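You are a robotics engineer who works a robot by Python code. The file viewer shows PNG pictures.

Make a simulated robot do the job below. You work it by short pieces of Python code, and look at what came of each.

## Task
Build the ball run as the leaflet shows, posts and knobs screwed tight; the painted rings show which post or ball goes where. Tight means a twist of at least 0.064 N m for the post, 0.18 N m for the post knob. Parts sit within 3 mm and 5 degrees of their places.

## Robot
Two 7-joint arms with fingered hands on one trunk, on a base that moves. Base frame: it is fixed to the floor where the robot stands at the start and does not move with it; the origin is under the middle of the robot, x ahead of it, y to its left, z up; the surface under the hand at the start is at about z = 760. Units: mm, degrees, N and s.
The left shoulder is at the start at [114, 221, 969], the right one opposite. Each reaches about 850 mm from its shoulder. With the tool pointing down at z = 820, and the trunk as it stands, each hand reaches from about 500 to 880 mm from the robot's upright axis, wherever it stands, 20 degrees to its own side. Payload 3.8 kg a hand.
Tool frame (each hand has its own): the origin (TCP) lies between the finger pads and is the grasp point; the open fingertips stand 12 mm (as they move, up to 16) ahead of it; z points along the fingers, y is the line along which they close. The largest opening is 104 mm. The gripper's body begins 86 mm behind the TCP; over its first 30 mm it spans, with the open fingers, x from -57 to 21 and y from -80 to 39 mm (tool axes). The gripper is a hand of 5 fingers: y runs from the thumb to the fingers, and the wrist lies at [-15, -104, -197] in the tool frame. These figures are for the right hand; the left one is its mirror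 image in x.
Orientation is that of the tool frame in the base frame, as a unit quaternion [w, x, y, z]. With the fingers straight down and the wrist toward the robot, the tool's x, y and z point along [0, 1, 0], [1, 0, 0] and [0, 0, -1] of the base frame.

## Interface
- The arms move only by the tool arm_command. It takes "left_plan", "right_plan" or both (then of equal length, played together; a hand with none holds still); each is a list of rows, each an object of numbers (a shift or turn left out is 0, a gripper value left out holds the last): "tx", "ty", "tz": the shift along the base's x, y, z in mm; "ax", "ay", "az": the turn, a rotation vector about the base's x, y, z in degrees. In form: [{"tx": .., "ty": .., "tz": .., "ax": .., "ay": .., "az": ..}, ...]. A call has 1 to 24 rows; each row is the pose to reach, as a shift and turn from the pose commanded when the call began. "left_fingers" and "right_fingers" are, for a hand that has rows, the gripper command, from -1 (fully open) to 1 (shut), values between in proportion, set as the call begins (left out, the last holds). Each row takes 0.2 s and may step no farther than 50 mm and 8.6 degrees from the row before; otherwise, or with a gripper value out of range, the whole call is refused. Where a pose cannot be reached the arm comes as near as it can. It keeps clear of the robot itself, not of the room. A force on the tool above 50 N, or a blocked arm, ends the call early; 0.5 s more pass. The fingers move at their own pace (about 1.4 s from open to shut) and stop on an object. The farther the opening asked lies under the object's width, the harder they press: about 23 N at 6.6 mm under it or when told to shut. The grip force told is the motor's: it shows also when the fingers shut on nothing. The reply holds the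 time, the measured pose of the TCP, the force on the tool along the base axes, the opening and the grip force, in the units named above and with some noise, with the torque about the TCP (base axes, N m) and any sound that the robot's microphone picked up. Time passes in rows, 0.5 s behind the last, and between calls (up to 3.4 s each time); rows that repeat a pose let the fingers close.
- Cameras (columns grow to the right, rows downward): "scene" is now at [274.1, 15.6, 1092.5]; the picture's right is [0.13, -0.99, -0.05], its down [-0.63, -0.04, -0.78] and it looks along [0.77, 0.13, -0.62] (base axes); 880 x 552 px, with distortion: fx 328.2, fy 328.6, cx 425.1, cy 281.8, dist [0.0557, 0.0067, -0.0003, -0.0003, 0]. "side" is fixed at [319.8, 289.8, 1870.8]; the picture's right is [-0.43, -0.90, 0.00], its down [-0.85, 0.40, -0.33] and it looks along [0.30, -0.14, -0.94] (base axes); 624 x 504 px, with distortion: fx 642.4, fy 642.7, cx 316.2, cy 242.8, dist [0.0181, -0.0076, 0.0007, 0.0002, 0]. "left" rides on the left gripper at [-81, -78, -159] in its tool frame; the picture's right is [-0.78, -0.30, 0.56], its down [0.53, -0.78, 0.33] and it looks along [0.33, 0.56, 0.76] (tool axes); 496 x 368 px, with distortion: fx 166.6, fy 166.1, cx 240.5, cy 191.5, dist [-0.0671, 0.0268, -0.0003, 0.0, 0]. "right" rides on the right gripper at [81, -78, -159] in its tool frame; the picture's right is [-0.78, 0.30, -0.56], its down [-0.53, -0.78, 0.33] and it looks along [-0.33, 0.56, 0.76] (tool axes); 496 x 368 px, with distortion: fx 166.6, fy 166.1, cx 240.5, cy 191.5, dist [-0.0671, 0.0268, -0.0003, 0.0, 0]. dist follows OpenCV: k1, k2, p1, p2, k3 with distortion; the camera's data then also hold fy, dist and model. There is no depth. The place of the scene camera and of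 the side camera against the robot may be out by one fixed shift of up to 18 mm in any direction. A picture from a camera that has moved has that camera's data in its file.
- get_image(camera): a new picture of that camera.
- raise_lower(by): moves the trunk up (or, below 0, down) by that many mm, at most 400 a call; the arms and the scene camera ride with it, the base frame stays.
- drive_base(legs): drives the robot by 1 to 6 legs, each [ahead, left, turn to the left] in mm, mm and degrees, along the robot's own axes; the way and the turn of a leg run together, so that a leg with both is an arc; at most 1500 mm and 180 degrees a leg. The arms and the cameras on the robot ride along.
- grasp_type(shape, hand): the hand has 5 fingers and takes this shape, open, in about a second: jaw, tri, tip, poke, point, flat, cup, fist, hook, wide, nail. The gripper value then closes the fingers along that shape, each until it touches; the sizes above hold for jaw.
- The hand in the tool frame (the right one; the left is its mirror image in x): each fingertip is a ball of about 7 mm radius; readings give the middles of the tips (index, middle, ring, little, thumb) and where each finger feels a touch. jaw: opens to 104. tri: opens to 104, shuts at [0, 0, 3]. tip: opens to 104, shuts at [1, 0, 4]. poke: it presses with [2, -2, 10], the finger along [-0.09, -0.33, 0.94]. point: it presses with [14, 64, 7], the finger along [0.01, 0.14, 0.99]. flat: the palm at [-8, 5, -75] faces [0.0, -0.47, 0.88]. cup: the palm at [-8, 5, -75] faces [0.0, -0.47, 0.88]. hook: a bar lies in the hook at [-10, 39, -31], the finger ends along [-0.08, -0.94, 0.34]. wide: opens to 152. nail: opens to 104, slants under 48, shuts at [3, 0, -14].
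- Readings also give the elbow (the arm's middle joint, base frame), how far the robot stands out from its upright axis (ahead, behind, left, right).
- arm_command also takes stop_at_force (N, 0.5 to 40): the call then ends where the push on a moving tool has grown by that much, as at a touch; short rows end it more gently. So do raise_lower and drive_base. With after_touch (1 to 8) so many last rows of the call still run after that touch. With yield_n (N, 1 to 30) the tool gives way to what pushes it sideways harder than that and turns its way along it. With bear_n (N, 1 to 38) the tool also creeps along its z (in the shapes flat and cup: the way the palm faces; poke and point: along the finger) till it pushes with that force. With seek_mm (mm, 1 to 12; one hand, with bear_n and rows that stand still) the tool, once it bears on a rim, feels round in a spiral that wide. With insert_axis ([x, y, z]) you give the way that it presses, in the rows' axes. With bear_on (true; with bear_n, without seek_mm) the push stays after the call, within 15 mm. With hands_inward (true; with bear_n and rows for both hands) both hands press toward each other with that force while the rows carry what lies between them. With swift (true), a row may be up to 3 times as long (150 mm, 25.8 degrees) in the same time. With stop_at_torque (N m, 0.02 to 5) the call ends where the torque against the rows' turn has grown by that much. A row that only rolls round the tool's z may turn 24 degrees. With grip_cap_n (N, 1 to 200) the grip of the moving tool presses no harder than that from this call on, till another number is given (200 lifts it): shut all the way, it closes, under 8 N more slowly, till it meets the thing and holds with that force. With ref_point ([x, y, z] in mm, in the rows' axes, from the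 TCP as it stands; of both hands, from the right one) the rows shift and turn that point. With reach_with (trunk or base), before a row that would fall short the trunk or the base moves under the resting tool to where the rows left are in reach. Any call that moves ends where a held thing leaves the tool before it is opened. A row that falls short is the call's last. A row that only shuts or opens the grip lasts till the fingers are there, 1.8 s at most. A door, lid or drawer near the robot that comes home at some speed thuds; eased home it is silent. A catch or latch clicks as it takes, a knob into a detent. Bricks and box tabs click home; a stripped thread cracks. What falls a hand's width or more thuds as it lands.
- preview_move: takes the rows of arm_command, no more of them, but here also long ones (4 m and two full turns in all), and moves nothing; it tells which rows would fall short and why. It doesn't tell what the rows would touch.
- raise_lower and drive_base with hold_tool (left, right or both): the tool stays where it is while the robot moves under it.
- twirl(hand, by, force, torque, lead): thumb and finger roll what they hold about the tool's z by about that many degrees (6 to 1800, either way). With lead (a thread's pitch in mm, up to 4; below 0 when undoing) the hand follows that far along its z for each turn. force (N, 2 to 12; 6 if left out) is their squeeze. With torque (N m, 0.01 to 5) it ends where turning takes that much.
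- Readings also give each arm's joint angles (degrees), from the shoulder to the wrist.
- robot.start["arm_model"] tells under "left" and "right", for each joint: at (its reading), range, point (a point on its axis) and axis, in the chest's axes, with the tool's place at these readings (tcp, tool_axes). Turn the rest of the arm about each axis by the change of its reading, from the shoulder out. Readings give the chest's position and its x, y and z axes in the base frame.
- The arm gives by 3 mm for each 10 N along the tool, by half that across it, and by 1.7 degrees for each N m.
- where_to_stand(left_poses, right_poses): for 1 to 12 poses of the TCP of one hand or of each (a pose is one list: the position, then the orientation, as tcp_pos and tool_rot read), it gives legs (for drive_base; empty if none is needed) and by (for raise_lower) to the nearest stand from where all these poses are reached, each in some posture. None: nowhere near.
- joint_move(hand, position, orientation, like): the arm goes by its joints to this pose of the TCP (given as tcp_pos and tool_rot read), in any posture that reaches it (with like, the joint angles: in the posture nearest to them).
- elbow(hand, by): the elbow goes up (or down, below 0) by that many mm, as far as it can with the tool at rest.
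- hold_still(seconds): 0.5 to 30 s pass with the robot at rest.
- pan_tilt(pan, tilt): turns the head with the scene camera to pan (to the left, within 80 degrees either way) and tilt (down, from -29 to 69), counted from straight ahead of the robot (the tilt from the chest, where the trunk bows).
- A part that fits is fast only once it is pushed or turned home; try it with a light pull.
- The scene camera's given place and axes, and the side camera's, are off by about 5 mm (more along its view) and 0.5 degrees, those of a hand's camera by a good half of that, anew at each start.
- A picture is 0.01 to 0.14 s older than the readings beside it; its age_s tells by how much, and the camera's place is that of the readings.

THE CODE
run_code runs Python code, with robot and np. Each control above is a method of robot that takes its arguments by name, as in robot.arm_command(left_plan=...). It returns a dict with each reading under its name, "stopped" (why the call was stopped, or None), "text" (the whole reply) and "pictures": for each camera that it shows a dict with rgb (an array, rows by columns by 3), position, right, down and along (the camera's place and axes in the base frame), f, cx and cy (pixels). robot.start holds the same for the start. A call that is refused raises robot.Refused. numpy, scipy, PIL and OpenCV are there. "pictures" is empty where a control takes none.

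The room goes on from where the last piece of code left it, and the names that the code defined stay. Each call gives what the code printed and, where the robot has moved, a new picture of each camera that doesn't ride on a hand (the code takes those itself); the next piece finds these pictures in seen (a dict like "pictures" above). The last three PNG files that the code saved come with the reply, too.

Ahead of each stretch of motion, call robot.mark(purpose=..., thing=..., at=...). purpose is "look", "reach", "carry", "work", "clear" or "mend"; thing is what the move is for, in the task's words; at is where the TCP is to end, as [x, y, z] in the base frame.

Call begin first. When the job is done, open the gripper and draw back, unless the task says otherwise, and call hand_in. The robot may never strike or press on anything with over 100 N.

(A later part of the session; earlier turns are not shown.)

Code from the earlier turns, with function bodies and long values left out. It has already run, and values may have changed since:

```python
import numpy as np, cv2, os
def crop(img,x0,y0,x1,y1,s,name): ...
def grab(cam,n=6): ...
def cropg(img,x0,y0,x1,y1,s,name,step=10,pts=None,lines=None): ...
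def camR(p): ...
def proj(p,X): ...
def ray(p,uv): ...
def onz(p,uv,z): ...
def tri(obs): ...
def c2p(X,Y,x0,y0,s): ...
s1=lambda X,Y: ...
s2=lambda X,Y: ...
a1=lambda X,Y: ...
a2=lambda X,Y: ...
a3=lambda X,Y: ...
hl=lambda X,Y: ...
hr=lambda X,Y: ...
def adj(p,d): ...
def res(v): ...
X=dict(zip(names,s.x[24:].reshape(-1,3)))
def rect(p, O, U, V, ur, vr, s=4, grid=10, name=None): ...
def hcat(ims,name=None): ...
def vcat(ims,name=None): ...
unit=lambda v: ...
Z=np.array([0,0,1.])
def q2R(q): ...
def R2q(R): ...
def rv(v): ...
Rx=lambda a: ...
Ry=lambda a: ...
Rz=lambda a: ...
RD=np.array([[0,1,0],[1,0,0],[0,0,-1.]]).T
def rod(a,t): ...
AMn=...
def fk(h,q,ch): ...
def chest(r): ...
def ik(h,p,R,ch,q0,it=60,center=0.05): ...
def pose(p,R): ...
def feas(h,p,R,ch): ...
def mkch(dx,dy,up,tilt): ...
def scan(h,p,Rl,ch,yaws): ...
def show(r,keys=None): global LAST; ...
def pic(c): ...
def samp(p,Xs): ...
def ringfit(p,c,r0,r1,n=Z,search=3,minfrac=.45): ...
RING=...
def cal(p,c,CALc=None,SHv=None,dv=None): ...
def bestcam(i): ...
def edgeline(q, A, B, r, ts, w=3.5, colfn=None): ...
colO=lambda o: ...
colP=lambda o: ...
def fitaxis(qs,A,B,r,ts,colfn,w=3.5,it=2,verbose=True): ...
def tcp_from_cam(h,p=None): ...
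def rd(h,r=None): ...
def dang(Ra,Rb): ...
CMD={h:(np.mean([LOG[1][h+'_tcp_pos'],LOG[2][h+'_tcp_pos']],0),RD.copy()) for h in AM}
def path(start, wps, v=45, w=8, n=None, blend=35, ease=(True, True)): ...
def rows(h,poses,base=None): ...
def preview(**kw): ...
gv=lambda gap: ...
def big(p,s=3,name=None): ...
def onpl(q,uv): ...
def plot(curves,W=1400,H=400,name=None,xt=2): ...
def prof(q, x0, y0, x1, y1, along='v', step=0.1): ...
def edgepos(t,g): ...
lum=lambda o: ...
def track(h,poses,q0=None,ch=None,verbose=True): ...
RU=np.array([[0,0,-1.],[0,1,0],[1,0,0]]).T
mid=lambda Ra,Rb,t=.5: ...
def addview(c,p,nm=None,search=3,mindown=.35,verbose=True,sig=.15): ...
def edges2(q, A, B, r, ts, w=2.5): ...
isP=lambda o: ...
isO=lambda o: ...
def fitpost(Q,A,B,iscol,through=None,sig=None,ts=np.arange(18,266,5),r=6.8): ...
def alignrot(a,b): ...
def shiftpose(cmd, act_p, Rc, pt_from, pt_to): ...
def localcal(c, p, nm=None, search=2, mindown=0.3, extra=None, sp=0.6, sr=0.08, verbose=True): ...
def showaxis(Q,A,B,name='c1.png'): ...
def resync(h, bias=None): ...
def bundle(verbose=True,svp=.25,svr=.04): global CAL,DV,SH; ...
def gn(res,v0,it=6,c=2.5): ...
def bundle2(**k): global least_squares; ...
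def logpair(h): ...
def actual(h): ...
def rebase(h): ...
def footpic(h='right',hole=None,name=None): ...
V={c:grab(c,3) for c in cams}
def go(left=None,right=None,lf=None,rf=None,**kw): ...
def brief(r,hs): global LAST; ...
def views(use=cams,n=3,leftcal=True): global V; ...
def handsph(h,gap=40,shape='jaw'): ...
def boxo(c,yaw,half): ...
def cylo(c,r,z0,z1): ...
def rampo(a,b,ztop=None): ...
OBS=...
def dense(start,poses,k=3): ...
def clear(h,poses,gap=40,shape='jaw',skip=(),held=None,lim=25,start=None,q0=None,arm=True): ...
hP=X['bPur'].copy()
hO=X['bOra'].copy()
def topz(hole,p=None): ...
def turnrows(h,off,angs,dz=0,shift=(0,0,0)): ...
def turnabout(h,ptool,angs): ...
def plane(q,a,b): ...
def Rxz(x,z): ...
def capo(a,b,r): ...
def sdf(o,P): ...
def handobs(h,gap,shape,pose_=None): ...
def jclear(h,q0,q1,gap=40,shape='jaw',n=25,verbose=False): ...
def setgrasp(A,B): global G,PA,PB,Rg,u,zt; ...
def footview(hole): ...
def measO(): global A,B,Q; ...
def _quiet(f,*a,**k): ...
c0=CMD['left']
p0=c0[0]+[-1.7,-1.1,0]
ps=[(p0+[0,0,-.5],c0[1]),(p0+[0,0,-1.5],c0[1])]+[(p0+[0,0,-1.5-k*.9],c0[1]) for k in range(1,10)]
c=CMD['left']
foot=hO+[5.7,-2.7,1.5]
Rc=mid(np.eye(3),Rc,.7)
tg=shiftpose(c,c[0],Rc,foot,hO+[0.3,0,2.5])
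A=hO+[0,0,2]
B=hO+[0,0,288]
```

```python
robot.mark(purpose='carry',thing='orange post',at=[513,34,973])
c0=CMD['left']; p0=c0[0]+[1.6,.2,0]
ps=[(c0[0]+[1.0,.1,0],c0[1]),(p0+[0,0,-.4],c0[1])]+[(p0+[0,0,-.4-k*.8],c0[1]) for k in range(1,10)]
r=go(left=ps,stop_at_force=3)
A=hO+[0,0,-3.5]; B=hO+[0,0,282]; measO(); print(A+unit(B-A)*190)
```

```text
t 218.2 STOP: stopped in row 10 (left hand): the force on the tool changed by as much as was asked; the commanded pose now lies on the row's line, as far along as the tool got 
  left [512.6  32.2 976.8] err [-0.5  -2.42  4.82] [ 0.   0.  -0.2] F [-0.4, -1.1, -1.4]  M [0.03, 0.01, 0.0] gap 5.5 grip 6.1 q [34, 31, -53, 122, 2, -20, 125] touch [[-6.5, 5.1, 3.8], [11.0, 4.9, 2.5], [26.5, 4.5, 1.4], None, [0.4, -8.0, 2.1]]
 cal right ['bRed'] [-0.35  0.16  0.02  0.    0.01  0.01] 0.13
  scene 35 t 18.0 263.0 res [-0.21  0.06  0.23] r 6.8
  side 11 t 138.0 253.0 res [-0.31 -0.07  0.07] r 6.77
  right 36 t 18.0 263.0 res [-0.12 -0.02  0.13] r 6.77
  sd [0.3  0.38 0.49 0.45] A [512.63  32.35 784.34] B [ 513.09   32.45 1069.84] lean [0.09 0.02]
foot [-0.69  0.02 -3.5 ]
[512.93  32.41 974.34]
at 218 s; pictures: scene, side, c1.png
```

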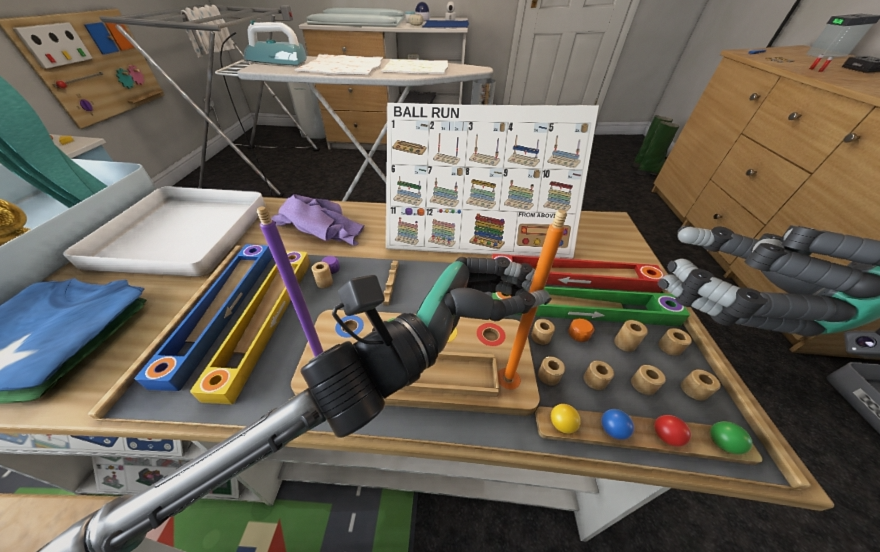

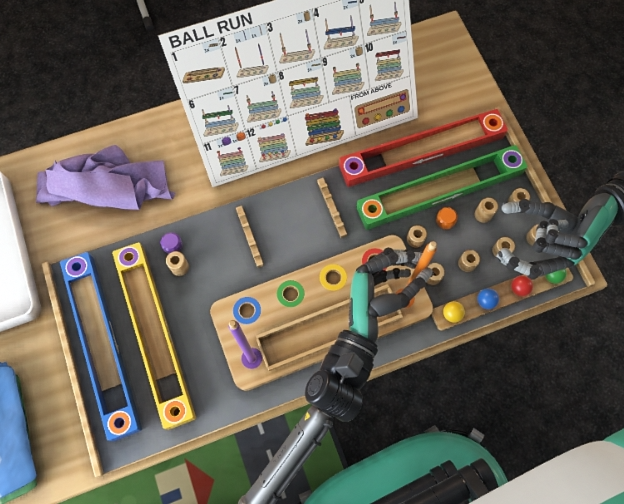

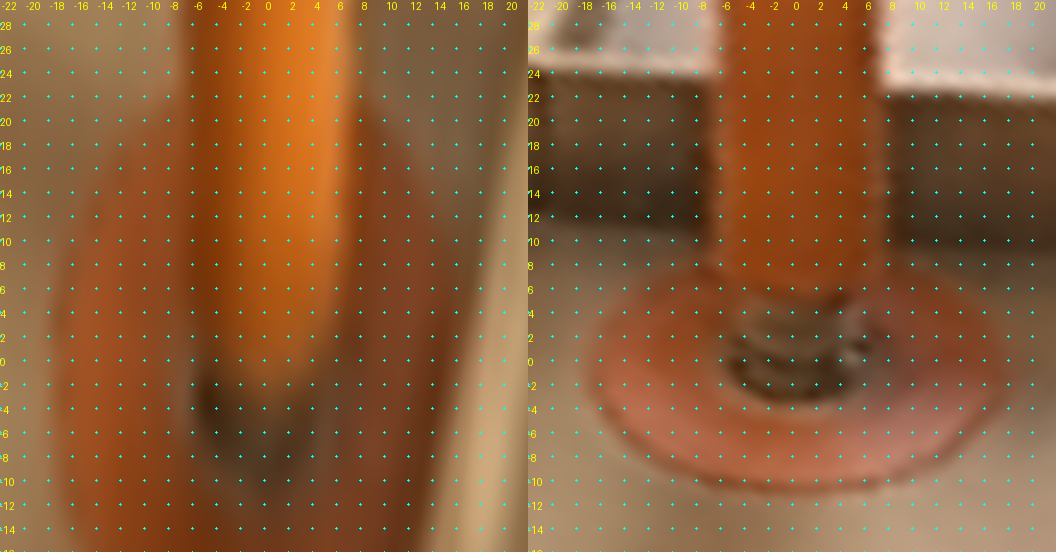

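```python
OBS.pop('rhand'); OBS['postO']=cylo(hO,7,788,1071); OBS['lhand']=handobs('left',12,'jaw'); CH=chest(LAST)
q0=LAST['right_joint angles']; RT=Rz(45)@RD
for p in ([513,-20,1135],[513,20,1135],[513,32,1120]):
  for seed in ([95,55,-50,115,92,-85,10],[60,55,-20,115,92,-75,20]):
    q,e,a,pts=ik('right',np.array(p,float),RT,CH,seed); print(p,q.round(),e); jclear('right',q0,q,56,'tri')
q,e,a,pts=ik('right',np.array([513,20,1135.]),RT,CH,[95,55,-50,115,92,-85,10]); jclear('right',q0,q,56,'tri',n=11,verbose=True)
```

```text
[513, -20, 1135] [103.  61. -55. 112. 100. -88.  10.] 2.842170943040401e-14
jclear {'postO': (57, np.float64(1.0))} zmin 1039.0
[513, -20, 1135] [ 96.  58. -46. 112.  97. -93.  11.] 2.6812987050722663e-13
jclear {'postO': (57, np.float64(1.0))} zmin 1039.0
[513, 20, 1135] [106.  55. -57. 113.  98. -88.  16.] 2.2914314707516465e-13
jclear {'postO': (55, np.float64(1.0))} zmin 1039.0
[513, 20, 1135] [ 99.  52. -50. 113.  95. -92.  17.] 2.2914314707516465e-13
jclear {'postO': (55, np.float64(1.0))} zmin 1039.0
[513, 32, 1120] [104.  54. -58. 114.  96. -86.  18.] 2.6812987050722663e-13
jclear {'postO': (45, np.float64(0.96))} zmin 1039.0
[513, 32, 1120] [ 97.  51. -50. 114.  93. -90.  18.] 2.6812987050722663e-13
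jclear {'postO': (44, np.float64(0.96))} zmin 1039.0
0.0 [ 493.  -80. 1039.] [0.6 0.8 0. ] [ 464. -302. 1053.] [ 151. -315.  953.]
0.1 [ 535.  -65. 1132.] [0.7 0.7 0.2] [ 482. -275. 1078.] [ 178. -312.  957.]
0.2 [ 573.  -66. 1210.] [0.7 0.6 0.4] [ 495. -248. 1107.] [ 204. -310.  965.]
0.3 [ 610.  -72. 1265.] [0.8 0.4 0.3] [ 503. -221. 1137.] [ 228. -308.  978.]
0.4 [ 645.  -70. 1293.] [0.9 0.4 0.2] [ 507. -195. 1169.] [ 251. -306.  994.]
0.5 [ 673.  -55. 1295.] [0.9 0.3 0. ] [ 506. -169. 1200.] [ 270. -304. 1014.]
0.6 [ 686.  -27. 1276.] [ 0.9  0.4 -0.3] [ 501. -145. 1231.] [ 286. -302. 1037.]
0.7 [ 676.    5. 1242.] [ 0.8  0.4 -0.5] [ 492. -122. 1260.] [ 298. -300. 1063.]
0.8 [ 641.   30. 1200.] [ 0.5  0.3 -0.8] [ 480. -100. 1286.] [ 305. -298. 1090.]
0.9 [ 584.   36. 1161.] [ 0.3  0.2 -0.9] [ 466.  -81. 1311.] [ 309. -297. 1118.]
1.0 [ 513.   20. 1135.] [ 0. -0. -1.] [ 450.  -64. 1332.] [ 307. -296. 1146.]
jclear {'postO': (55, np.float64(1.0))} zmin 1039.0
at 218 s; pictures: none, as the robot has not moved
```

```python
robot.mark(purpose='reach',thing='orange post',at=[513,32,1050])
p=np.array([513,28,1125.]); q,e,a,pts=ik('right',p,RT,CH,[95,55,-50,115,92,-85,10])
r=robot.joint_move(hand='right',position=p.tolist(),orientation=R2q(RT),like=q.tolist()); CMD['right']=(p,RT); brief(r,['right','left'])
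r=robot.grasp_type(shape='tip',hand='right'); brief(r,['right']); print(rebase('right'),r['right_fingertips'])
tp=np.array([513.0,32.4,1050.])
pr=path(CMD['right'],[(tp+[0,0,35],RT),(tp,RT)],v=12,blend=8)
r=go(right=pr+[pr[-1]],rf=24); print(rebase('right'),r['right_fingertips'])
Q=views(); pl_,Rl_=actual('right'); tips=np.array(r['right_fingertips'])[[0,4]]@Rl_.T+pl_
def zoomat(c_,P_,half=35,s=10,pts=None,lines=None):
    x,y=proj(Q[c_],P_)[0].round().astype(int); x0=max(0,x-half); y0=max(0,y-half)
    return cropg(V[c_]['rgb'],x0,y0,x0+2*half,y0+2*half,s,None,0,None if pts is None else proj(Q[c_],pts),None if lines is None else [proj(Q[c_],l) for l in lines])
hcat([zoomat(c_,tp,30,10,tips,[[hO+[0,0,220],hO+[0,0,282]]]) for c_ in ['right','scene','left']],'c1.png')
```

```text
t 222.3  
  right [ 512.8   28.6 1123.9] err [-0.2  0.6 -1.1] [ 0.  -0.3 -0. ] F [0.7, -0.1, 0.2]  M [0.01, -0.04, 0.03] gap 54.9 grip 0.1 q [102, 54, -56, 114, 95, -87, 17] touch 
  left [512.8  32.1 976.7] err [-0.67 -1.4   1.37] [-0.1 -0.   0. ] F [-0.3, -1.4, 0.1]  M [-0.04, -0.06, 0.01] gap 5.1 grip 7.4 q [33, 31, -53, 122, 2, -20, 125] touch [[-5.6, 4.5, 2.6], [10.2, 4.6, 2.9], [27.2, 5.4, 0.7], None, [-0.3, -8.3, 2.3]]
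t 223.2  
  right [ 513.2   28.6 1124. ] err [ 0.2  0.6 -1. ] [ 0.1 -0.4 -0. ] F [0.0, 0.8, -0.5]  M [-0.01, 0.01, 0.03] gap 96.6 grip 0.0 q [102, 54, -56, 114, 95, -87, 17] touch 
[ 512.85   27.76 1123.39] [[1.3, 56.1, 2.6], [-9.5, -2.4, -44.3], [-24.8, -7.0, -54.9], [-37.0, -7.3, -62.0], [0.0, -59.4, 2.3]]
t 226.4  
  right [ 513.5   32.3 1051.3] err [ 0.5 -0.1  1.3] [ 0.1 -0.4 -0. ] F [-0.3, 0.3, 0.3]  M [0.02, 0.01, -0.05] gap 23.2 grip 0.2 q [93, 59, -58, 122, 89, -79, 18] touch 
[ 513.16   32.02 1051.22] [[0.0, 20.0, 4.0], [-8.7, -3.3, -47.1], [-25.1, -7.1, -55.8], [-37.0, -7.3, -62.0], [-0.3, -19.8, 2.3]]
at 226 s; pictures: scene, side, c1.png
```

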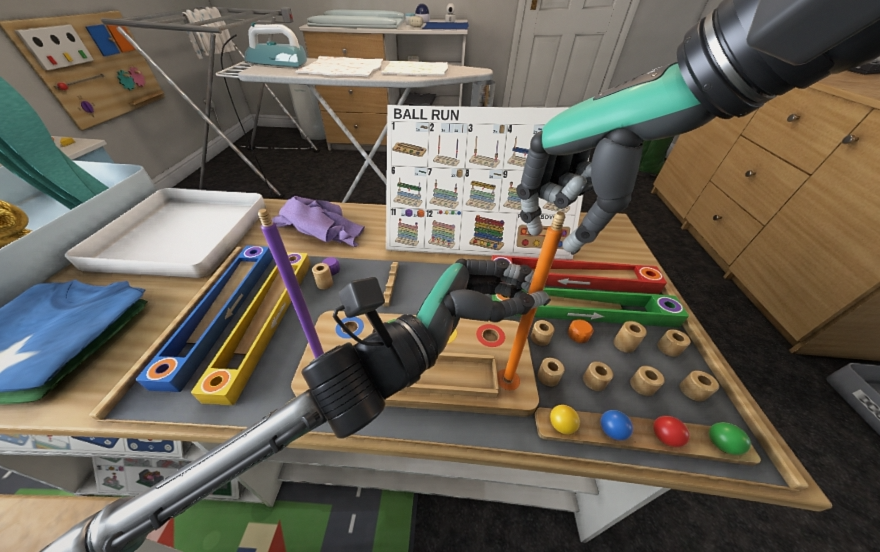

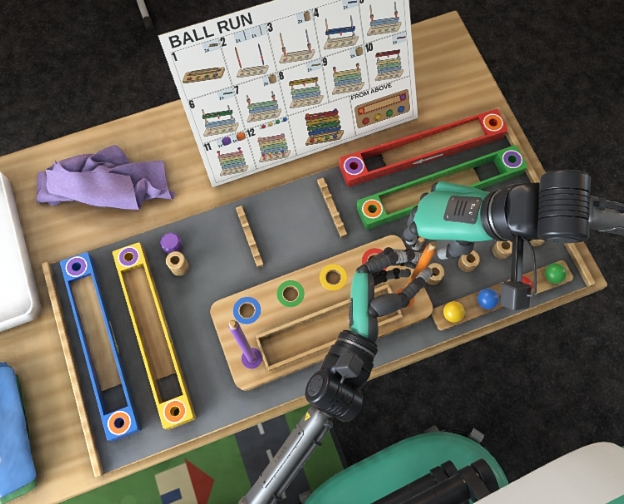

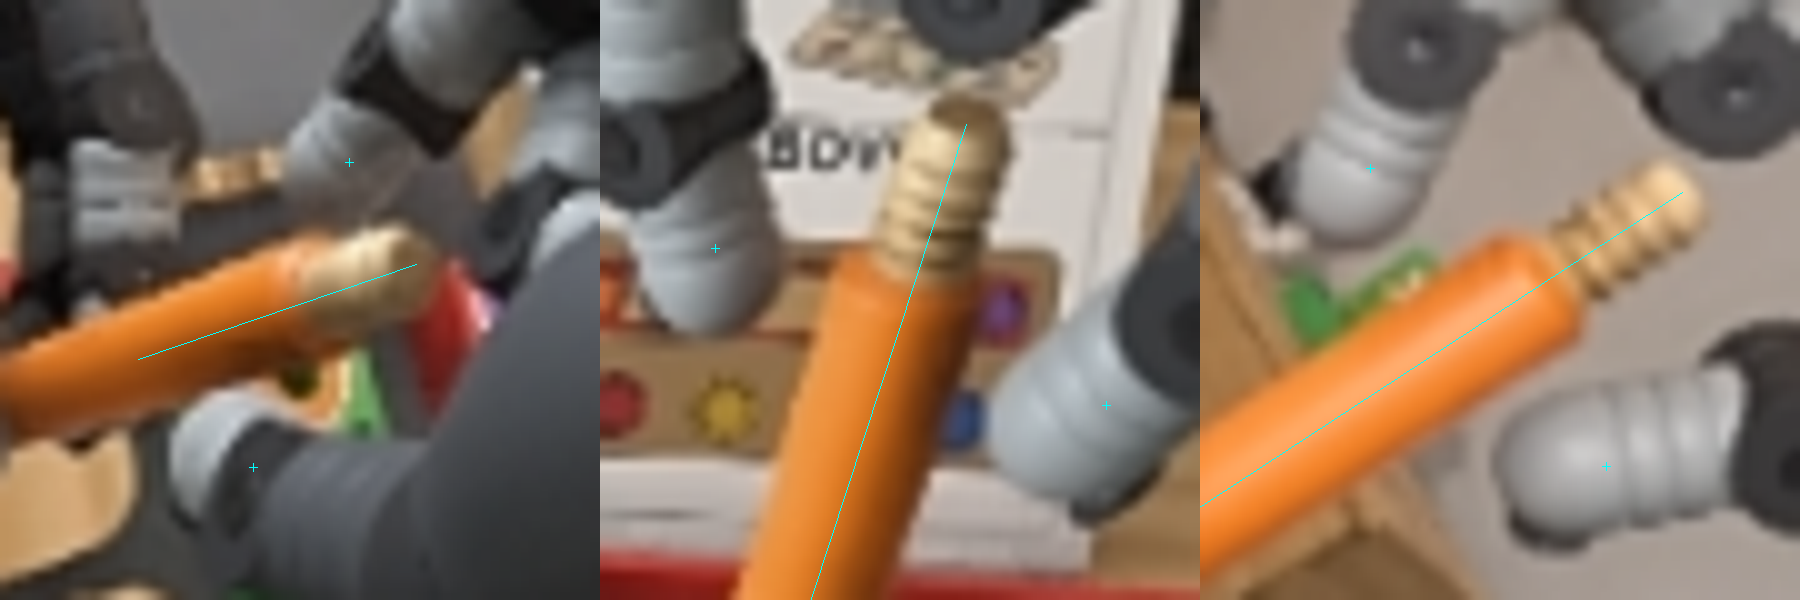

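```python
robot.mark(purpose='work',thing='orange post',at=[513,32,1042])
rebase('left'); c=CMD['left']; RSo=Rz(-80)@RU@Rz(2.5); tl=np.array([513.1,32.4,905])-RSo@np.array([0,-.8,2.5])
pl=[c,c]+path(c,[(tl,RSo)],v=25)
clear('left',pl[2:],26,'jaw',skip=['lhand'],lim=40)
r=go(left=pl,lf=26)
t0=topz(hO)
r=robot.twirl(hand='right',by=900,force=6,torque=.07,lead=3.4); brief(r,['right','left'])
hcat([t0,topz(hO)],'c1.png')
```

```text
clear left {'postO': (4.9, 4, 22)} nS 32 ('ikerr 0.0', [14, 20, -45, 115, -13, -13, 118])
t 229.3  
  left [512.8  37.3 906. ] err [-0.65  2.3   0.97] [-0.  0.  0.] F [0.0, 0.2, -0.5]  M [-0.01, 0.02, 0.05] gap 22.9 grip 0.1 q [14, 21, -45, 116, -15, -13, 121] touch 
t 286.0 STOP: the twist at the wrist rose to the torque asked for ['fingers rolled: 881.0', 'strokes: 20']
  right [ 508.9   31.  1042.6] err [-4.26 -1.02 -8.62] [  0.5  -0.7 -38.5] F [0.1, 0.1, 0.1] [0.19, 0.11, -0.02] M [0.0, -0.01, 0.04] gap 18.4 grip 0.0 q [95, 52, -60, 129, 68, -97, 63] touch 
  left [512.7  37.4 906.2] err [-0.75  2.4   1.17] [-0.1  0.2 -0.1] F [-0.4, 0.6, 0.2] [0.04, 0.03, 0.13] M [0.0, -0.03, 0.01] gap 22.9 grip 0.1 q [14, 21, -45, 116, -15, -14, 121] touch
at 286 s; pictures: scene, side, c1.png
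```

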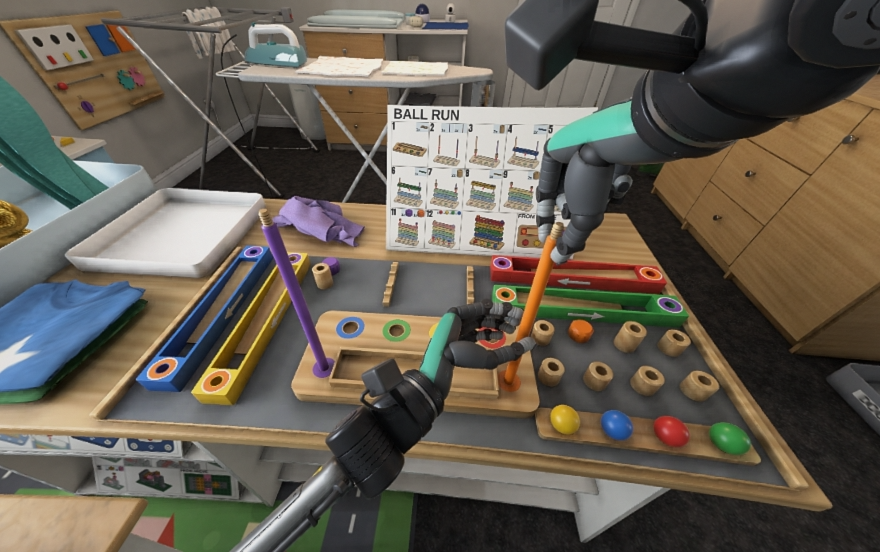

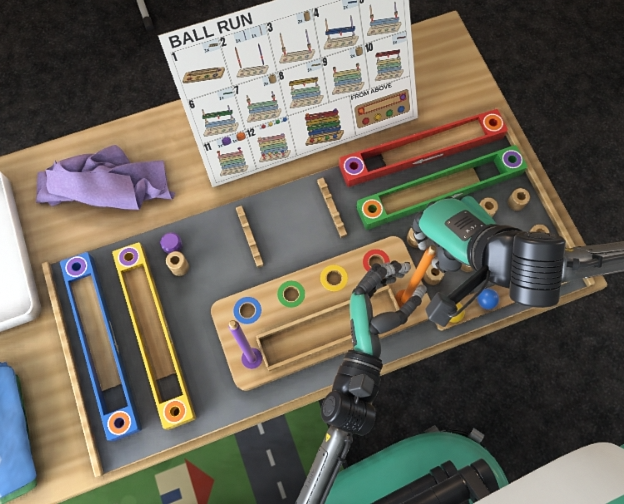

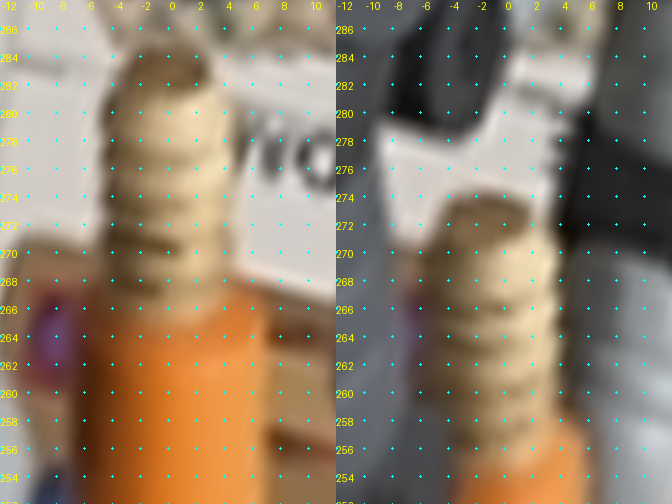

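```python
import inspect
for c in ['scene','side','left','right']:
    pass
from PIL import Image
Image.fromarray(grab('scene',2)['rgb']).resize((1760,1104)).save('a.png')
Image.fromarray(grab('side',2)['rgb']).resize((1248,1008)).save('b.png')
Image.fromarray(np.hstack([grab('left',2)['rgb'],grab('right',2)['rgb']])).resize((1984,736)).save('c.png')
```

```text
at 286 s; pictures: a.png, b.png, c.png
```

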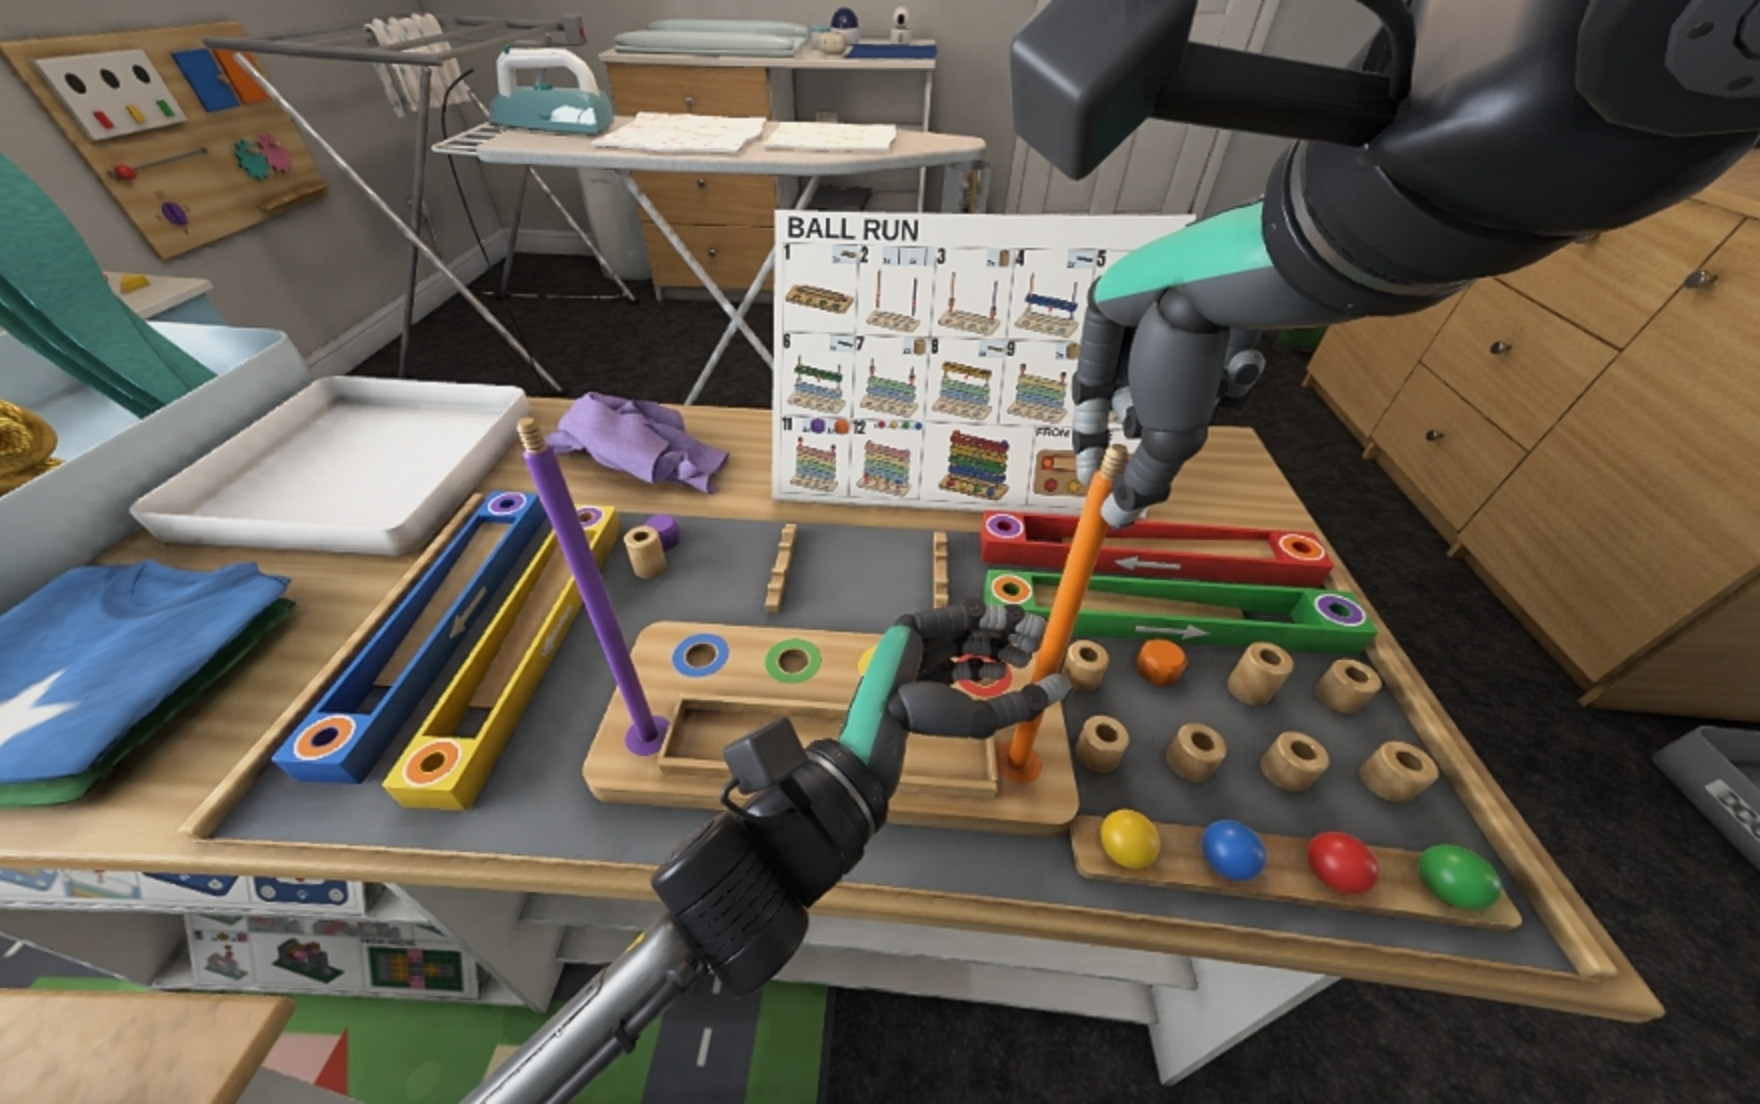

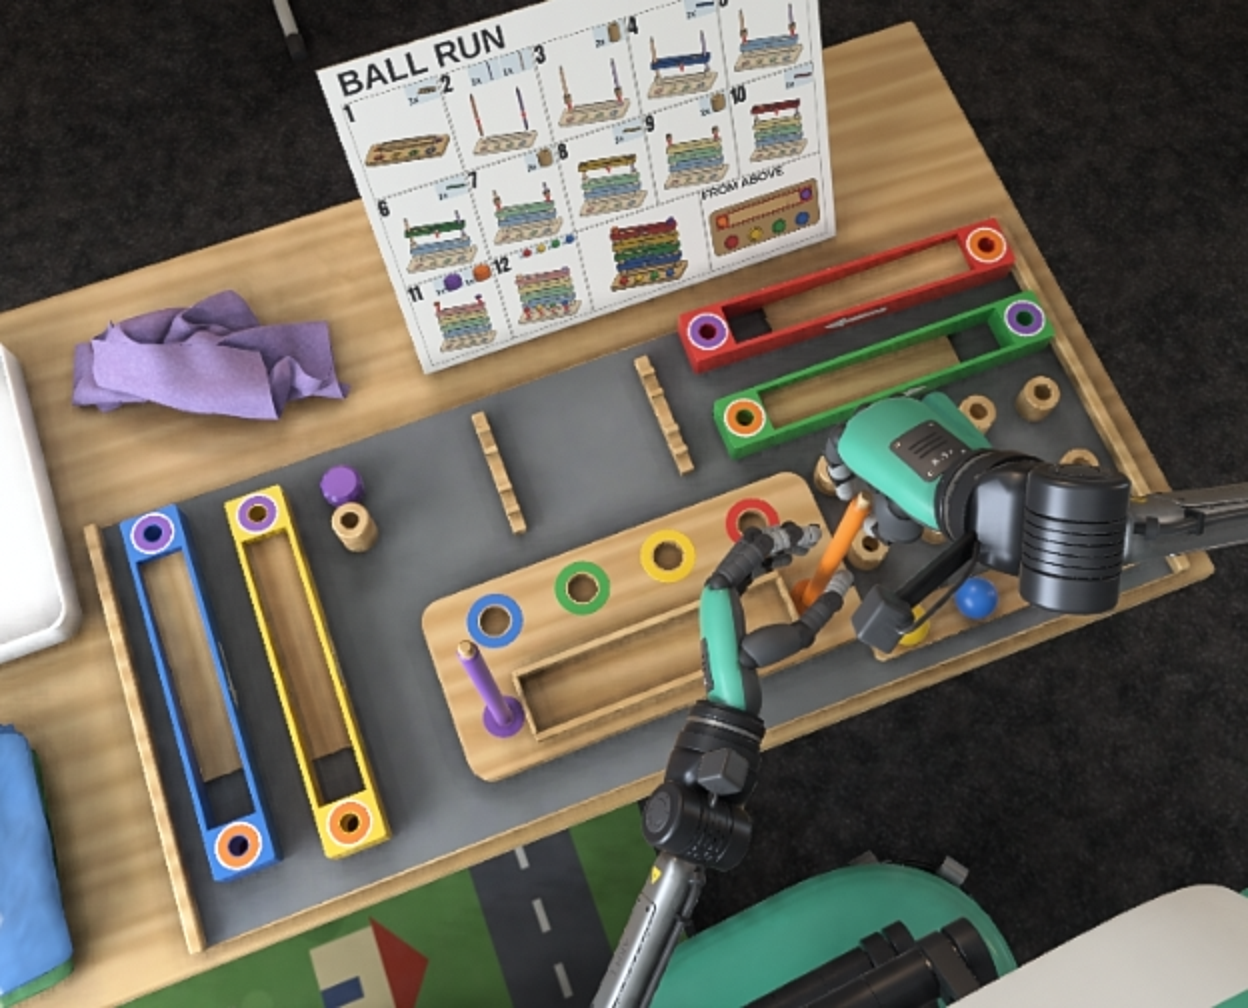

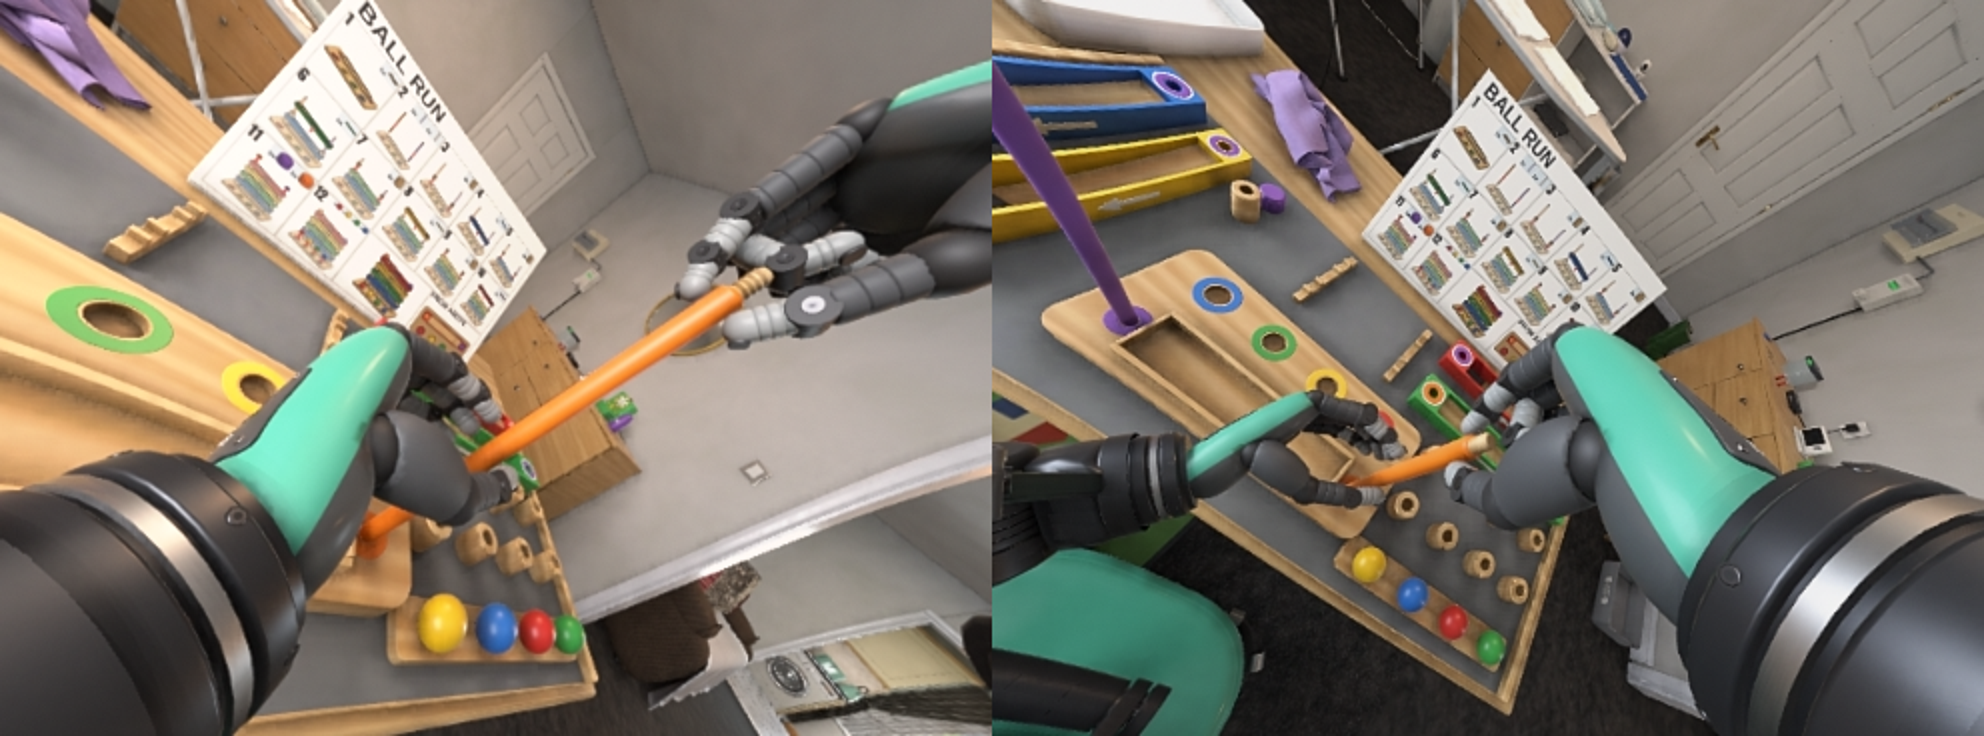

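```python
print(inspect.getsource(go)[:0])
print('CMD',CMD['left'][0],CMD['right'][0]); 
r=robot.get_image(camera='scene'); print([k for k in r.keys()])
Q=views()
for n in ['bRed','bYel','bGrn','bBlu']:
    for c in ['scene','side','right','left']:
        v=X[n]-Q[c]['position']
        if v@Q[c]['along']<.45*np.linalg.norm(v): continue
        f=ringfit(Q[c],X[n],*RING[n],search=4)
        if f is not None: print(n,c,(f[0]-X[n]).round(2),round(f[1],2),round(f[2],2))
A,B=fitpost(Q,hO+0,hO+[0,0,258],isO)
A2,B2=fitpost({c:Q[c] for c in ['scene','side','right']},hP+0,hP+[0,0,258],isP)
for h in ['left','right']:
    p,R=actual(h); print(h,p,dang(R,CMD[h][1]))
    u=unit(B-A); t=(p-A)@u; print(' post in tool',R.T@(A+u*t-p),R.T@u)
```

```text
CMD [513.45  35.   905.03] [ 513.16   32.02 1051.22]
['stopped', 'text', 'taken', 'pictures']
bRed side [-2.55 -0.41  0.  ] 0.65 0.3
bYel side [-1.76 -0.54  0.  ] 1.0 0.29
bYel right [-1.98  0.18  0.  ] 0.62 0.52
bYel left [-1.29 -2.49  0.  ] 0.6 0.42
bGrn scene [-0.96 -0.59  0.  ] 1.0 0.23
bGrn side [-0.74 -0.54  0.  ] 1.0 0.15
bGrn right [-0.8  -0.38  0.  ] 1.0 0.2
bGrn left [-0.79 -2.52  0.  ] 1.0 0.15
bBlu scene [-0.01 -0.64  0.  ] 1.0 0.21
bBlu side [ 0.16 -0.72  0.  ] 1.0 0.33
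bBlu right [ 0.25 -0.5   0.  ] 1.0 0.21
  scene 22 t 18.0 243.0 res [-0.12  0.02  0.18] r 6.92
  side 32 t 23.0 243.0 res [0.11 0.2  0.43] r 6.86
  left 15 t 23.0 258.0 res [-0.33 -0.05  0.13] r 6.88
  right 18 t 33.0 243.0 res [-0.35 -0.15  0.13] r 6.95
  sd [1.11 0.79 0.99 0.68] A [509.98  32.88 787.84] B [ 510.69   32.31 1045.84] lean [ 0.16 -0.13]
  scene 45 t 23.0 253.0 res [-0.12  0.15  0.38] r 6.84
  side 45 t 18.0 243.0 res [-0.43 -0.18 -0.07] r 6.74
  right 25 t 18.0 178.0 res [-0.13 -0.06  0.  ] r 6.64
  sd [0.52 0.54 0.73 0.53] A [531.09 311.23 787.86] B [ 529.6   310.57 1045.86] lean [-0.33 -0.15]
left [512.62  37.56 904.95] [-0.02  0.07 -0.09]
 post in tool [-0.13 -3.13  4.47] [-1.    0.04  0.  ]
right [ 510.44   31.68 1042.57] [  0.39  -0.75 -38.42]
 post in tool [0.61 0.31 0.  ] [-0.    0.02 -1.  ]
at 286 s; pictures: none, as the robot has not moved
```

```python
BN=['bRed','bYel','bGrn','bBlu','bOra','bPur']
def rigid2(P,Qn,w=None):
    P=np.array(P)[:,:2];Qn=np.array(Qn)[:,:2]; a=P.mean(0);b=Qn.mean(0); p=P-a;q=Qn-b
    th=np.arctan2((p[:,0]*q[:,1]-p[:,1]*q[:,0]).sum(),(p*q).sum()); R=Rz(np.degrees(th))
    return (lambda x:R@(np.array(x,float)-np.r_[a,0])+np.r_[b,0]),np.degrees(th)
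def rebaseBase(Q,use=('scene','side'),search=3,upd=True):
    global hP,hO
    P=[];N=[]
    for n in BN[:4]:
        for c in use:
            if c not in Q: continue
            v=X[n]-Q[c]['position']
            if v@Q[c]['along']<.45*np.linalg.norm(v): continue
            f=ringfit(Q[c],X[n],*RING[n],search=search)
            if f is not None and f[1]>.6 and f[2]<.45: P.append(X[n]);N.append(f[0]); print('  ',n,c,(f[0]-X[n])[:2].round(2),round(f[1],2),end=';')
    if len({tuple(p) for p in P})<2: print('too few'); return
    T,th=rigid2(P,N); print('\n base turn %.2f'%th,'hP',(T(hP)-hP).round(2),'hO',(T(hO)-hO).round(2))
    if upd:
        for n in BN: X[n]=T(X[n])
        hP=T(hP);hO=T(hO)
rebaseBase(Q,use=('scene','side','right'))
print(hP,hO)
OBS.pop('lhand',None)
print(OBS['postO'],OBS['postP'],OBS['rail'],OBS['tR'],OBS['base'],OBS['tray'])
print(LAST['text'])
```

```text
bRed side [-2.55 -0.41] 0.65;   bYel side [-1.76 -0.54] 1.0;   bGrn scene [-0.96 -0.59] 1.0;   bGrn side [-0.74 -0.54] 1.0;   bGrn right [-0.8  -0.38] 1.0;   bBlu scene [-0.01 -0.64] 1.0;   bBlu side [ 0.16 -0.72] 1.0;   bBlu right [ 0.25 -0.5 ] 1.0;
 base turn -0.65 hP [0.39 0.29 0.  ] hO [-2.78  0.51  0.  ]
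[531.15 310.8  787.85] [510.53  32.84 787.84]
('cyl', array([513.31,  32.33]), 7, 788, 1071) ('cyl', array([530.41, 310.01]), 7, 788, 1062) ('box', array([ 620. , -303. ,  770.8]), array([[ 1.  ,  0.08,  0.  ],
       [-0.08,  1.  , -0.  ],
       [-0.  ,  0.  ,  1.  ]]), array([215.,   8.,   8.])) ('cyl', array([ 593.7 , -176.81]), 16, 765.8, np.float64(809.818775485171)) ('box', array([555.13, 168.78, 776.85]), array([[ 1.  ,  0.06,  0.  ],
       [-0.06,  1.  , -0.  ],
       [-0.  ,  0.  ,  1.  ]]), array([ 78., 176.,  11.])) ('box', array([522.19, 170.72, 794.85]), array([[ 1.  ,  0.06,  0.  ],
       [-0.06,  1.  , -0.  ],
       [-0.  ,  0.  ,  1.  ]]), array([ 27., 122.,   7.]))
clock: 286.0
left_tcp_pos: [512.7, 37.4, 906.2]
left_tool_rot: [0.55, 0.465, 0.532, -0.444]
left_force: [-0.4, 0.6, 0.2]
left_mean force: [0.04, 0.03, 0.13]
left_moment: [0.0, -0.03, 0.01]
left_finger_gap: 22.9
left_grip_force: 0.1
left_shape: jaw
left_fingertips: [[-5.3, 20.8, 4.7], [10.8, 21.4, 3.9], [28.3, 21.2, 0.1], [43.3, 22.7, -12.4], [-0.5, -21.5, 2.8]]
left_joint angles: [14.4, 20.9, -45.1, 115.7, -15.0, -13.5, 120.7]
left_elbow: [165.6, 466.9, 835.9]
right_tcp_pos: [508.9, 31.0, 1042.6]
right_tool_rot: [0.004, 0.666, 0.746, 0.006]
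right_force: [0.1, 0.1, 0.1]
right_mean force: [0.19, 0.11, -0.02]
right_moment: [0.0, -0.01, 0.04]
right_finger_gap: 18.4
right_grip_force: 0.0
right_shape: tip
right_fingertips: [[0.3, 15.1, 4.0], [-7.4, -3.7, -47.1], [-24.9, -6.4, -54.3], [-37.0, -7.3, -62.0], [-1.2, -15.8, 3.2]]
right_joint angles: [94.6, 52.3, -60.3, 129.4, 68.2, -97.2, 63.1]
right_elbow: [324.1, -277.8, 1112.0]
trunk travel left (down, up): [-197.0, 260.0]
robot x, y, heading: [62.9, 161.1, -0.1]
stands out: [502.0, 379.0, 365.0, 516.0]
chest position: [80.1, 151.2, 1123.5]
chest axes: [[0.9851, 0.0022, -0.1718], [-0.0008, 1.0, 0.0083], [0.1718, -0.008, 0.9851]]
head pan, tilt: [0.0, 34.0]
fingers rolled: 881.0
strokes: 20
stopped: the twist at the wrist rose to the torque asked for
at 286 s; pictures: none, as the robot has not moved
```

```python
def updposts():
    OBS['postO']=cylo(hO,7,788,1062); OBS['postP']=cylo(hP,7,788,1062)
updposts()
def Rsp(h,psi,th):
    s=1 if h=='right' else -1
    R=Rz(psi)@RD@Ry(s*th)
    return R
print(Rsp('right',0,30).T@Z,Rsp('left',0,30).T@Z)
def handsph(h,gap=40,shape='jaw'):
    g=gap/2+7; S=[]
    for i,(x,z) in enumerate([(6,4),(-11,4),(-28,0),(-43,-13)]):
        if (shape=='tip' and i>0) or (shape=='tri' and i>1):
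            dz=[0,0,-4,-12][i]; xx=[0,-8,-25,-38][i]
            S+=[(xx,-5,-49+dz,8),(xx-2,14,-37+dz,9),(x,35,-42+dz,10),(x,40,-68+dz*.5,13)]; continue
        if shape=='tip': x=0
        if shape=='tri': x=[8.6,-8.6][i]
        S+=[(x,g,z,7.5),(x,g+(45-g)*.35+4,z-18,9),(x,g+(45-g)*.7+6,z*.5-40,10),(x,40,-68,13)]
    for x in (3,-18,-38): S+=[(x,8,-88,16),(x,-28,-108,20)]
    S+=[(0,-g,2,7.5),(0,-g-(48-g)*.35,-16,9),(0,-g-(48-g)*.75,-36,13),(3,-48,-58,16),(5,-45,-85,17),(-15,-60,-138,36),(-15,-80,-165,40),(-15,-104,-197,50),(81,-78,-159,22),(50,-88,-175,14)]
    S=np.array(S,float)
    if h=='left': S[:,0]*=-1
    return S
def sclear(h,p,R,gap,shape,skip=(),lim=15):
    S=handsph(h,gap,shape); P=S[:,:3]@R.T+p; res={}
    for n,o in OBS.items():
        if n in skip: continue
        d=sdf(o,P)-S[:,3]; res[n]=(round(float(d.min()),1),int(d.argmin()))
    return {n:v for n,v in sorted(res.items(),key=lambda kv:kv[1]) if v[0]<lim}
CH=chest(LAST)
for th in (28,33):
  for psi in (-20,0,20,40):
    R=Rsp('right',psi,th); p=np.r_[X['tR'][:2],797]
    b=feas('right',p,R,CH); b2=feas('right',np.r_[hO[:2],1105],R,CH); b3=feas('right',np.r_[hO[:2],819],R,CH)
    print(th,psi,sclear('right',p,R,50,'tri',['tR']),[None if x is None else (int(x[0]),x[1].round().astype(int).tolist()) for x in (b,b2,b3)],sclear('right',np.r_[hO[:2],819],R,42,'tri',lim=25))
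for th in (28,33):
  for psi in (20,0,-20,-40):
    R=Rsp('left',psi,th); p=np.r_[X['tL'][:2],797]
    b=feas('left',p,R,CH); b2=feas('left',np.r_[hP[:2],1105],R,CH); b3=feas('left',np.r_[hP[:2],819],R,CH)
    print(th,psi,sclear('left',p,R,50,'tri',['tL']),[None if x is None else (int(x[0]),x[1].round().astype(int).tolist()) for x in (b,b2,b3)],sclear('left',np.r_[hP[:2],819],R,42,'tri',lim=25))
print(AMn['right']['rg'],AMn['left']['rg'])
```

```text
[ 0.5   0.   -0.87] [-0.5   0.   -0.87]
28 -20 {'green': (7.4, 5)} [(35, [69, 83, -82, 109, 54, -28, 74]), (11, [105, 62, -63, 133, 75, -88, 98]), (8, [67, 67, -84, 136, 21, -63, 113])] {'tray': (9.9, 22), 'postO': (13.5, 22), 'base': (16.1, 4)}
28 0 {'green': (3.0, 5)} [(46, [68, 80, -78, 98, 102, -28, 14]), (16, [96, 66, -55, 128, 85, -77, 72]), (13, [65, 72, -79, 131, 38, -43, 84])] {'tray': (10.9, 0), 'postO': (13.5, 22), 'base': (16.1, 4)}
28 20 {'green': (2.3, 5)} [(41, [66, 73, -72, 84, 123, -45, -22]), (24, [91, 64, -51, 119, 99, -74, 46]), (22, [65, 71, -76, 122, 72, -36, 40])] {'tray': (6.7, 4), 'postO': (13.5, 22), 'base': (16.1, 4)}
28 40 {'green': (4.8, 5)} [(39, [67, 62, -66, 67, 124, -67, -42]), (35, [89, 58, -49, 108, 110, -79, 22]), (33, [63, 65, -69, 110, 99, -45, 1])] {'tray': (2.2, 4), 'postO': (13.5, 22), 'base': (16.1, 4)}
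33 -20 {'green': (6.9, 5), 'sF': (10.4, 13)} [(36, [68, 84, -83, 108, 58, -21, 73]), (8, [101, 66, -60, 135, 74, -83, 100]), (7, [64, 70, -83, 136, 17, -56, 117])] {'tray': (9.9, 22), 'postO': (13.5, 22), 'base': (15.6, 4)}
33 0 {'green': (1.9, 5), 'sF': (11.0, 13)} [(48, [66, 80, -78, 95, 115, -27, 3]), (15, [93, 69, -53, 129, 87, -72, 73]), (14, [63, 74, -79, 130, 39, -36, 85])] {'tray': (11.7, 0), 'postO': (13.5, 22), 'base': (15.6, 4)}
33 20 {'green': (1.1, 5)} [(34, [64, 71, -71, 79, 129, -49, -26]), (25, [87, 66, -49, 119, 102, -71, 45]), (24, [64, 72, -75, 120, 81, -32, 33])] {'tray': (5.9, 4), 'postO': (13.5, 22), 'base': (15.6, 4)}
33 40 {'green': (3.6, 5)} [(37, [67, 59, -65, 61, 127, -72, -43]), (36, [86, 58, -48, 107, 113, -79, 21]), (36, [61, 64, -67, 107, 106, -46, -4])] {'tray': (1.6, 4), 'postO': (13.5, 22), 'base': (15.6, 4)}
28 20 {'kP': (1.0, 0), 'yellow': (13.8, 5)} [(63, [77, 49, -83, 81, 53, -37, 76]), (14, [108, 70, -68, 130, 78, -81, 91]), (11, [72, 72, -88, 132, 25, -53, 110])] {'tray': (9.2, 22), 'postP': (13.5, 22), 'base': (16.1, 4)}
28 0 {'kP': (-7.1, 4)} [(66, [77, 46, -79, 69, 90, -34, 24]), (20, [102, 73, -64, 124, 91, -70, 63]), (18, [74, 75, -87, 126, 46, -35, 77])] {'tray': (13.2, 0), 'postP': (13.5, 22), 'base': (16.1, 4)}
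28 -20 {'kP': (-7.1, 4)} [(45, [75, 36, -69, 47, 110, -51, -18]), (30, [98, 70, -61, 114, 106, -70, 36]), (28, [75, 73, -86, 116, 86, -31, 26])] {'tray': (10.2, 0), 'postP': (13.5, 22), 'base': (16.1, 4)}
28 -40 {'kP': (-6.4, 4)} [None, (37, [96, 63, -59, 102, 117, -77, 12]), (40, [73, 67, -80, 104, 112, -44, -12])] {'tray': (3.9, 4), 'postP': (13.5, 22), 'base': (16.1, 4)}
33 20 {'kP': (0.8, 4), 'yellow': (11.5, 13)} [(63, [76, 50, -84, 81, 55, -31, 77]), (12, [105, 74, -66, 132, 78, -75, 92]), (12, [71, 75, -88, 132, 21, -47, 115])] {'tray': (9.2, 22), 'postP': (13.5, 22), 'base': (15.6, 4)}
33 0 {'kP': (-7.5, 4), 'yellow': (11.5, 13)} [(64, [74, 46, -77, 66, 99, -33, 17]), (19, [100, 76, -63, 124, 93, -65, 63]), (19, [73, 77, -88, 124, 49, -28, 76])] {'postP': (13.5, 22), 'tray': (13.9, 0), 'base': (15.6, 4)}
33 -20 {'kP': (-7.5, 4), 'yellow': (11.5, 13)} [(38, [75, 33, -66, 41, 115, -55, -22]), (31, [96, 72, -61, 113, 110, -67, 34]), (30, [74, 73, -85, 113, 98, -29, 17])] {'tray': (10.3, 4), 'postP': (13.5, 22), 'base': (15.6, 4)}
33 -40 {'kP': (-5.8, 4), 'yellow': (13.6, 13)} [None, (38, [94, 63, -58, 100, 121, -77, 11]), (43, [72, 66, -79, 100, 119, -46, -16])] {'tray': (3.3, 4), 'postP': (13.5, 22), 'base': (15.6, 4)}
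[[ -66.  170.]
 [ -23.  147.]
 [-147.  147.]
 [   2.  144.]
 [-164.  164.]
 [-115.  115.]
 [-172.  172.]] [[ -66.  170.]
 [ -23.  147.]
 [-147.  147.]
 [   2.  144.]
 [-164.  164.]
 [-115.  115.]
 [-172.  172.]]
at 286 s; pictures: none, as the robot has not moved
```

```python
for psi in (30,40,50):
    R=Rsp('left',psi,28); p=np.r_[X['tL'][:2],798]; b=feas('left',p,R,CH)
    print(psi,sclear('left',p,R,48,'tri',['tL']),b and (int(b[0]),b[1].round().astype(int).tolist()))
p,R=actual('right'); CMD['right']=(p,R)
RtR=Rsp('right',-12,28)
pr=path(CMD['right'],[(p+[0,-14,22],R,2),(np.array([560,-120,1010.]),mid(R,RtR,.6)),(np.r_[X['tR'][:2],858],RtR)],v=42)
clear('right',pr,gap=40,shape='tip')
pl0,Rl=CMD['left']; tgt=pl0+Rl@np.array([0,-2.0,1.8]); print(tgt)
pl=[(pl0+(tgt-pl0)*min(1,(i+1)/4),Rl) for i in range(len(pr))]
preview(right=pr,left=pl); print(len(pr))
```

```text
30 {'kP': (2.0, 0), 'yellow': (10.3, 5)} (59, [77, 48, -83, 84, 41, -44, 94])
40 {'kP': (3.2, 0), 'yellow': (7.3, 5)} (58, [77, 46, -83, 86, 34, -53, 108])
50 {'yellow': (5.4, 5), 'kP': (6.7, 0), 'postP': (14.5, 29)} (52, [77, 43, -83, 86, 30, -62, 118])
clear right {'postO': (12.2, 0, 0)} nS 32 ('ikerr 0.0', [65, 86, -69, 109, 78, -33, 48])
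[511.8   32.88 904.95]
PREVIEW ['every row is in reach']
11
at 286 s; pictures: scene, side
```

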